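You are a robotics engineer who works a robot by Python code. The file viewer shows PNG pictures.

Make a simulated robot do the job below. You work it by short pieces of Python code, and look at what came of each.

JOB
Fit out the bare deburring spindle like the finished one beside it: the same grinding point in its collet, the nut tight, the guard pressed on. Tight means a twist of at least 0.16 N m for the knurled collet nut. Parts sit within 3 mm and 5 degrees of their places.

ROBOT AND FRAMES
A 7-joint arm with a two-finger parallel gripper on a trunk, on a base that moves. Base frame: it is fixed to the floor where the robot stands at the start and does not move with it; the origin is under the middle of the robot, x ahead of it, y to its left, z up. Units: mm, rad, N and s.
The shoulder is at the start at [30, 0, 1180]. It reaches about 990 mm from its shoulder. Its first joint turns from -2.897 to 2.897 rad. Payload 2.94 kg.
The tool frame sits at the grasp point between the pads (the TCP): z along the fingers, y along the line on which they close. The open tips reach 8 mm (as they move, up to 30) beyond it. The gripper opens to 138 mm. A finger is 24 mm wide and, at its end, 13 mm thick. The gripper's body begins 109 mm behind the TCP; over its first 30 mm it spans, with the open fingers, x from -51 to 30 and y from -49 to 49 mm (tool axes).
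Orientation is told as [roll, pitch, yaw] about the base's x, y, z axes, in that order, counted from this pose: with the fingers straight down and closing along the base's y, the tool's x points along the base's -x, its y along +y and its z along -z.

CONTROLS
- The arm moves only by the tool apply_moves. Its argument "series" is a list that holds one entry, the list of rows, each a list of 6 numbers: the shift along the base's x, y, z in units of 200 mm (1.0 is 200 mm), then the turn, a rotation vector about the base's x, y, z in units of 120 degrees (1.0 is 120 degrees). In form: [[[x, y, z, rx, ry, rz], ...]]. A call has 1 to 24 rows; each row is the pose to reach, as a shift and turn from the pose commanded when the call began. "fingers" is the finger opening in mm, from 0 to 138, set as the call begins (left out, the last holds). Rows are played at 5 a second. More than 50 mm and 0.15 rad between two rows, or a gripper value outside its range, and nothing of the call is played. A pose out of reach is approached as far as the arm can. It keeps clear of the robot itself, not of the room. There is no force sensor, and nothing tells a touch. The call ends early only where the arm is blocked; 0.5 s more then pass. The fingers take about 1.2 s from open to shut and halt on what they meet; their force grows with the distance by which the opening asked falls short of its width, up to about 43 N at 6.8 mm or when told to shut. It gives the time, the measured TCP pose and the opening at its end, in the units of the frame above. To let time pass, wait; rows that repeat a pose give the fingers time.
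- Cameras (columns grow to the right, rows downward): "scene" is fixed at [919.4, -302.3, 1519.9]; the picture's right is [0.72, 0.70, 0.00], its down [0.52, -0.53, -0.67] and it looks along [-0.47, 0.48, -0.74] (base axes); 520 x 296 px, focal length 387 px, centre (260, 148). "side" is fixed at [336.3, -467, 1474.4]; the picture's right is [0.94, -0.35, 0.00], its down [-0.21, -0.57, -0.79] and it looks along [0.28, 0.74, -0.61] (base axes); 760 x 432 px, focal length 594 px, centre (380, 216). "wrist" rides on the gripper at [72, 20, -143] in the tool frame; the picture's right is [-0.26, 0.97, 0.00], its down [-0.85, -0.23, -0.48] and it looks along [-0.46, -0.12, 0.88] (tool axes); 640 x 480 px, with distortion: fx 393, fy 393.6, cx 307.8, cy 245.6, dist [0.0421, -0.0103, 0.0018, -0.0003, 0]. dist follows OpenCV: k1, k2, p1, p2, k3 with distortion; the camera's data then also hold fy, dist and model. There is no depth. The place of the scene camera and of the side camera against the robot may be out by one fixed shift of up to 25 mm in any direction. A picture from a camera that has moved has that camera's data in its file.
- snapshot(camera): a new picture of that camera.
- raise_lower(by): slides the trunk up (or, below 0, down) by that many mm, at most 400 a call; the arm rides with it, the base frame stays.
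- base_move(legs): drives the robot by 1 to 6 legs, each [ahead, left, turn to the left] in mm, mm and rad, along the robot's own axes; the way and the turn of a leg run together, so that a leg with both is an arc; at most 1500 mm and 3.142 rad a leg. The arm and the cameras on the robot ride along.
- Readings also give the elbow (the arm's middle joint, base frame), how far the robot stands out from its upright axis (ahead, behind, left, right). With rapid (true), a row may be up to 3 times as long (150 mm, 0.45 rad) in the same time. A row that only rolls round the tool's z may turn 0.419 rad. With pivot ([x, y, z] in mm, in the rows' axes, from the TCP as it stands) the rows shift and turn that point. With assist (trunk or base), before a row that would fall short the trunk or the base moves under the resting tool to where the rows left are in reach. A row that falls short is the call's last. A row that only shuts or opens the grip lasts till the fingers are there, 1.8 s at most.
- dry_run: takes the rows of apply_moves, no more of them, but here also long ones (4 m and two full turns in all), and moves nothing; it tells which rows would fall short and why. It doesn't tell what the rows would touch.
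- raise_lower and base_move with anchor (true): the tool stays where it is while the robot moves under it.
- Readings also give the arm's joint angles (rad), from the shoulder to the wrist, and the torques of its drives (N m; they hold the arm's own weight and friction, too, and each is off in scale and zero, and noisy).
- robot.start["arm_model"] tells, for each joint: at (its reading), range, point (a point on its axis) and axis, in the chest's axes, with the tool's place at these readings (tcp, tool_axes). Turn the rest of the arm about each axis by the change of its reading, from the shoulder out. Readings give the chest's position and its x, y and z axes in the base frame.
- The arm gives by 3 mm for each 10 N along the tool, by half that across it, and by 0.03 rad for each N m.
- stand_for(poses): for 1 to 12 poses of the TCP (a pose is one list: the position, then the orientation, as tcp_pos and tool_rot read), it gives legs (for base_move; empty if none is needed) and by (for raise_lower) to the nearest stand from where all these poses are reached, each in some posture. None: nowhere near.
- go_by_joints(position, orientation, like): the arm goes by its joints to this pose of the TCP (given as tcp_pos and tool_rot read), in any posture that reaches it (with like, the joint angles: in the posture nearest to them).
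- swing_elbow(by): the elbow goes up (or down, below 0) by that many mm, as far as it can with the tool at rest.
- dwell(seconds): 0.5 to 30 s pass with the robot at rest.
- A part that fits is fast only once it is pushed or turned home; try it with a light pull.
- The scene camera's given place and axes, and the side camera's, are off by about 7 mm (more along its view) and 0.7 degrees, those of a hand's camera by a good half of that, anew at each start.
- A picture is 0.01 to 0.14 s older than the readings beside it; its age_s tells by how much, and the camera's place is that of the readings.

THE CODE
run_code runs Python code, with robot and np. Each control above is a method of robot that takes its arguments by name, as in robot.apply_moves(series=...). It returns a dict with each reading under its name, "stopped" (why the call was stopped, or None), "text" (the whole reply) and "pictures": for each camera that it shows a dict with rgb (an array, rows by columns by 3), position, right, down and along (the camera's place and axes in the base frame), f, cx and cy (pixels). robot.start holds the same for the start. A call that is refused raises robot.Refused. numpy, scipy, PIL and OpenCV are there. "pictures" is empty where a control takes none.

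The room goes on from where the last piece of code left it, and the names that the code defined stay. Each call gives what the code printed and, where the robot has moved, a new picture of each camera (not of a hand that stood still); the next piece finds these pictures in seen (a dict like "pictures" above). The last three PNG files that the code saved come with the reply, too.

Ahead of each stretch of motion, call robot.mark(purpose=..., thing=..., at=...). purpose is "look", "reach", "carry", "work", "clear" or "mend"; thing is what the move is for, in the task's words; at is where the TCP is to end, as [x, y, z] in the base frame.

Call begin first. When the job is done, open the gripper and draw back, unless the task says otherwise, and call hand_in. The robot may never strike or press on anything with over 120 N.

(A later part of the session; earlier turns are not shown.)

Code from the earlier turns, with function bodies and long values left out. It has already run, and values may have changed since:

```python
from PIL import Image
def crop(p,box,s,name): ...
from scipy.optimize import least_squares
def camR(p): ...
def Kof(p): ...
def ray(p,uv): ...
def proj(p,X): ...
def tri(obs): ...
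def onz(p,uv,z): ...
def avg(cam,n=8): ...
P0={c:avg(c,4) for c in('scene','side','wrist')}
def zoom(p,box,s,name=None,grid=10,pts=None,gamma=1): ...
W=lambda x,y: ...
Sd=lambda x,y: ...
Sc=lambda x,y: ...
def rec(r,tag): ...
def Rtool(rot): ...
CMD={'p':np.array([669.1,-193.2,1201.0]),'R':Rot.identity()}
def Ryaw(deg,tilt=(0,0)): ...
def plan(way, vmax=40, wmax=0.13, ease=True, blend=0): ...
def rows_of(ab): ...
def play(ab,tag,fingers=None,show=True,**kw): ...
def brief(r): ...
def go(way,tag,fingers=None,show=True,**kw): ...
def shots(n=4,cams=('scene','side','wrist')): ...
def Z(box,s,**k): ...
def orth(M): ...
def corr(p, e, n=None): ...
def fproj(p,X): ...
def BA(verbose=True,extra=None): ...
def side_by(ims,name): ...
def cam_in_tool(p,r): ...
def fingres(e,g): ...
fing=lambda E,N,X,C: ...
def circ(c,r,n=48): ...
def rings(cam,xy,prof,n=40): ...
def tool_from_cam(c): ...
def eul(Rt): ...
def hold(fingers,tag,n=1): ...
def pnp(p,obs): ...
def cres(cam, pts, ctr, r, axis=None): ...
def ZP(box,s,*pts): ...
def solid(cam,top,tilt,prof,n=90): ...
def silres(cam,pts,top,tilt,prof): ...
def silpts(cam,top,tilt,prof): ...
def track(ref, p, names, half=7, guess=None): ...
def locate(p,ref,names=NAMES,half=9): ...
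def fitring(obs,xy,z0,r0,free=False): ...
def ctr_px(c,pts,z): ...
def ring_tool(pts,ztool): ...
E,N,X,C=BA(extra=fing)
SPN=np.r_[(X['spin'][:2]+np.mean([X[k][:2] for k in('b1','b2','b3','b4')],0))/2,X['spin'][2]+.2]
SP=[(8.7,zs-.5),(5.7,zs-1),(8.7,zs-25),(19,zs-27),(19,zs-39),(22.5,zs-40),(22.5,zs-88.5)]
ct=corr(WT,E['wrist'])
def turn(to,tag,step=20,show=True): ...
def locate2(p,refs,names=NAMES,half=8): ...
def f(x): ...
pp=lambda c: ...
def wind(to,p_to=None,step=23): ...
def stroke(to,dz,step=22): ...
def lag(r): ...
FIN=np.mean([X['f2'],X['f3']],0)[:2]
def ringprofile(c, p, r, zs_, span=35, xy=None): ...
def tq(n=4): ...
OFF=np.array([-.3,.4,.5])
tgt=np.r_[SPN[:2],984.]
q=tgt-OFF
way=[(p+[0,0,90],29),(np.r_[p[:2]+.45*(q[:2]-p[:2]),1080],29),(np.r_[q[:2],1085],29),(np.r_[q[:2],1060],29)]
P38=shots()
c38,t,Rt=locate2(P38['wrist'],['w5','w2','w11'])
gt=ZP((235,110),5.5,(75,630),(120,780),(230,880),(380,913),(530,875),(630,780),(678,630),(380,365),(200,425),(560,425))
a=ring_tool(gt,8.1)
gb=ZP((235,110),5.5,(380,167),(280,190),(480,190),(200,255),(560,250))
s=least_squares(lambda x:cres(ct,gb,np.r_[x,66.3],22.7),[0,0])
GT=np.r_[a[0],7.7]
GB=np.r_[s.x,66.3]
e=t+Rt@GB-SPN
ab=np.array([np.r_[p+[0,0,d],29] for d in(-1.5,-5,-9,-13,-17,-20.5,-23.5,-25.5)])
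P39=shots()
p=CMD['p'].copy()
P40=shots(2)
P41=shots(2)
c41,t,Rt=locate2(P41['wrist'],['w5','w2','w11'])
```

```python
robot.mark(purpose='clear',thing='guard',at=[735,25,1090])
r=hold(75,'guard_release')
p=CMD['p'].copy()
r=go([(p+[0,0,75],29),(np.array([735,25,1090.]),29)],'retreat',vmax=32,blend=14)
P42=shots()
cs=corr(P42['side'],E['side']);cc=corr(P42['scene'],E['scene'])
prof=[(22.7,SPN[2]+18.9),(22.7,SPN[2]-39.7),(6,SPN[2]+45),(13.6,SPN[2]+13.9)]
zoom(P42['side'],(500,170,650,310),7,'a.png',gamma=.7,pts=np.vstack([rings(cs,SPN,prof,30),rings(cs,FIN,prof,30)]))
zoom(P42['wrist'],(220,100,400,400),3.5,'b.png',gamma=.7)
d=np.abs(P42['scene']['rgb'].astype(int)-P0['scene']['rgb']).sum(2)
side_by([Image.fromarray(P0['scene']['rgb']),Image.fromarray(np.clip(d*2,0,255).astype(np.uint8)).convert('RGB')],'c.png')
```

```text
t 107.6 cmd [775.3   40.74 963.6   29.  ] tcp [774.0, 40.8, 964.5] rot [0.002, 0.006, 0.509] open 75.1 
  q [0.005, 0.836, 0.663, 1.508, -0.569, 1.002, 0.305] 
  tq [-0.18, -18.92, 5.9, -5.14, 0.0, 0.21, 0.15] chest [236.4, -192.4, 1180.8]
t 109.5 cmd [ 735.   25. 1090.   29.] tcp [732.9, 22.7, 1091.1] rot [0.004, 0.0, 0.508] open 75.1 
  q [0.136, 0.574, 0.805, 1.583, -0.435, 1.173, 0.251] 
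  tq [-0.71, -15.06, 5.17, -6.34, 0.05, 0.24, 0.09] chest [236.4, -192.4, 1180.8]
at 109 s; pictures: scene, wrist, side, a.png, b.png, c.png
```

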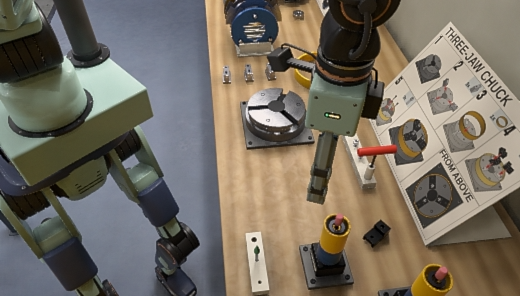

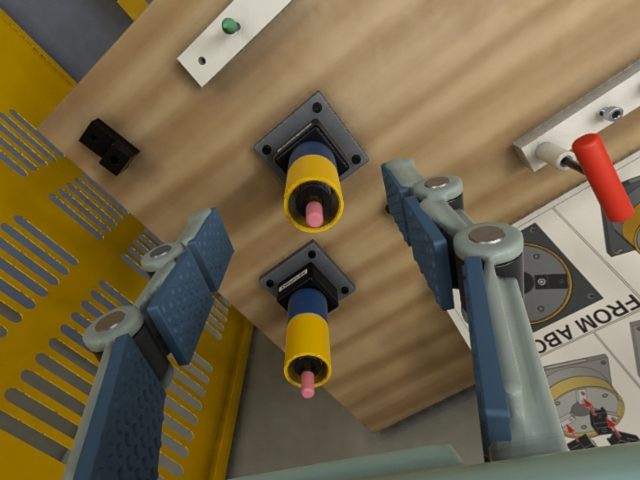

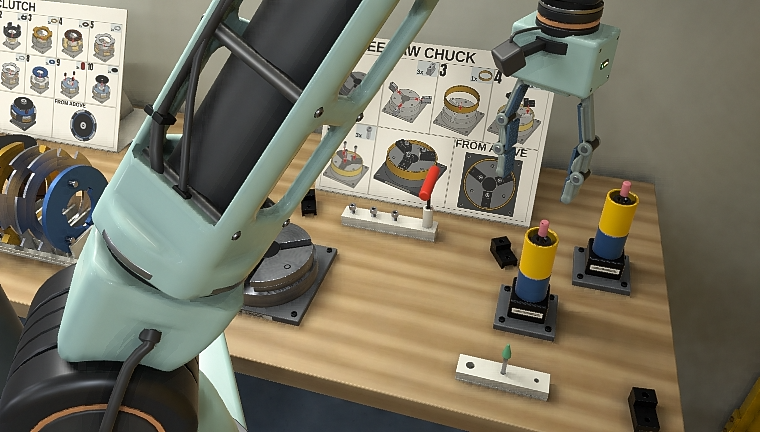

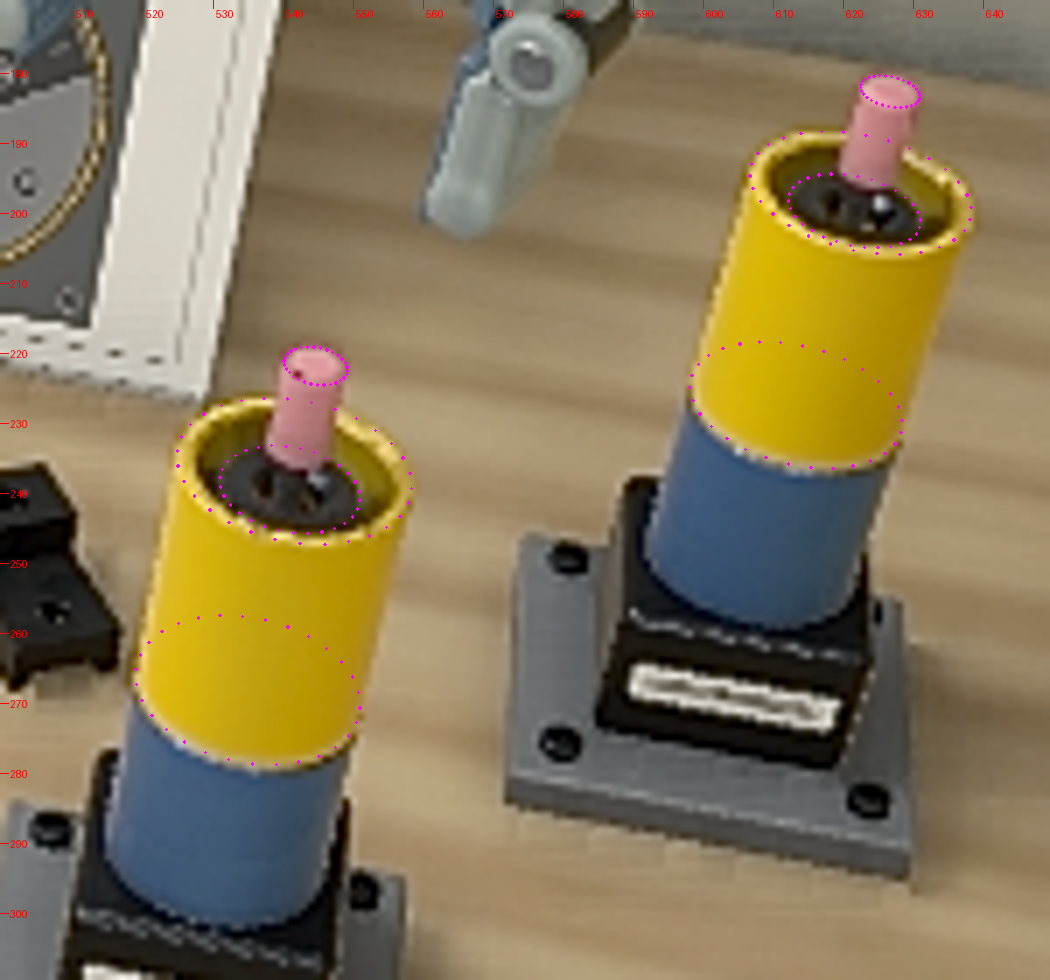

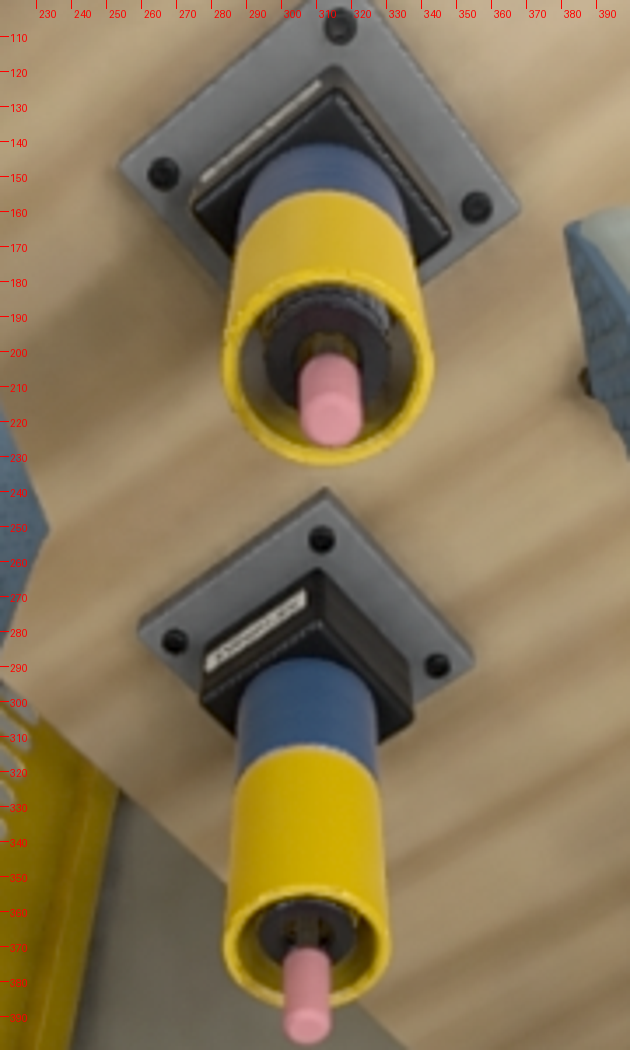

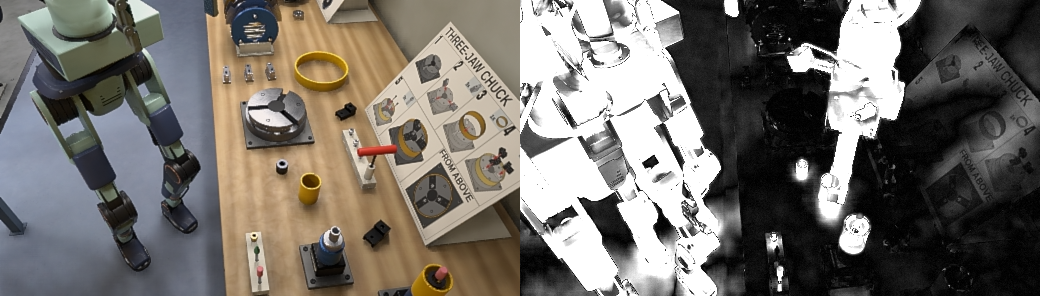

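Request:
hand_in()

```text
Handed in.
```

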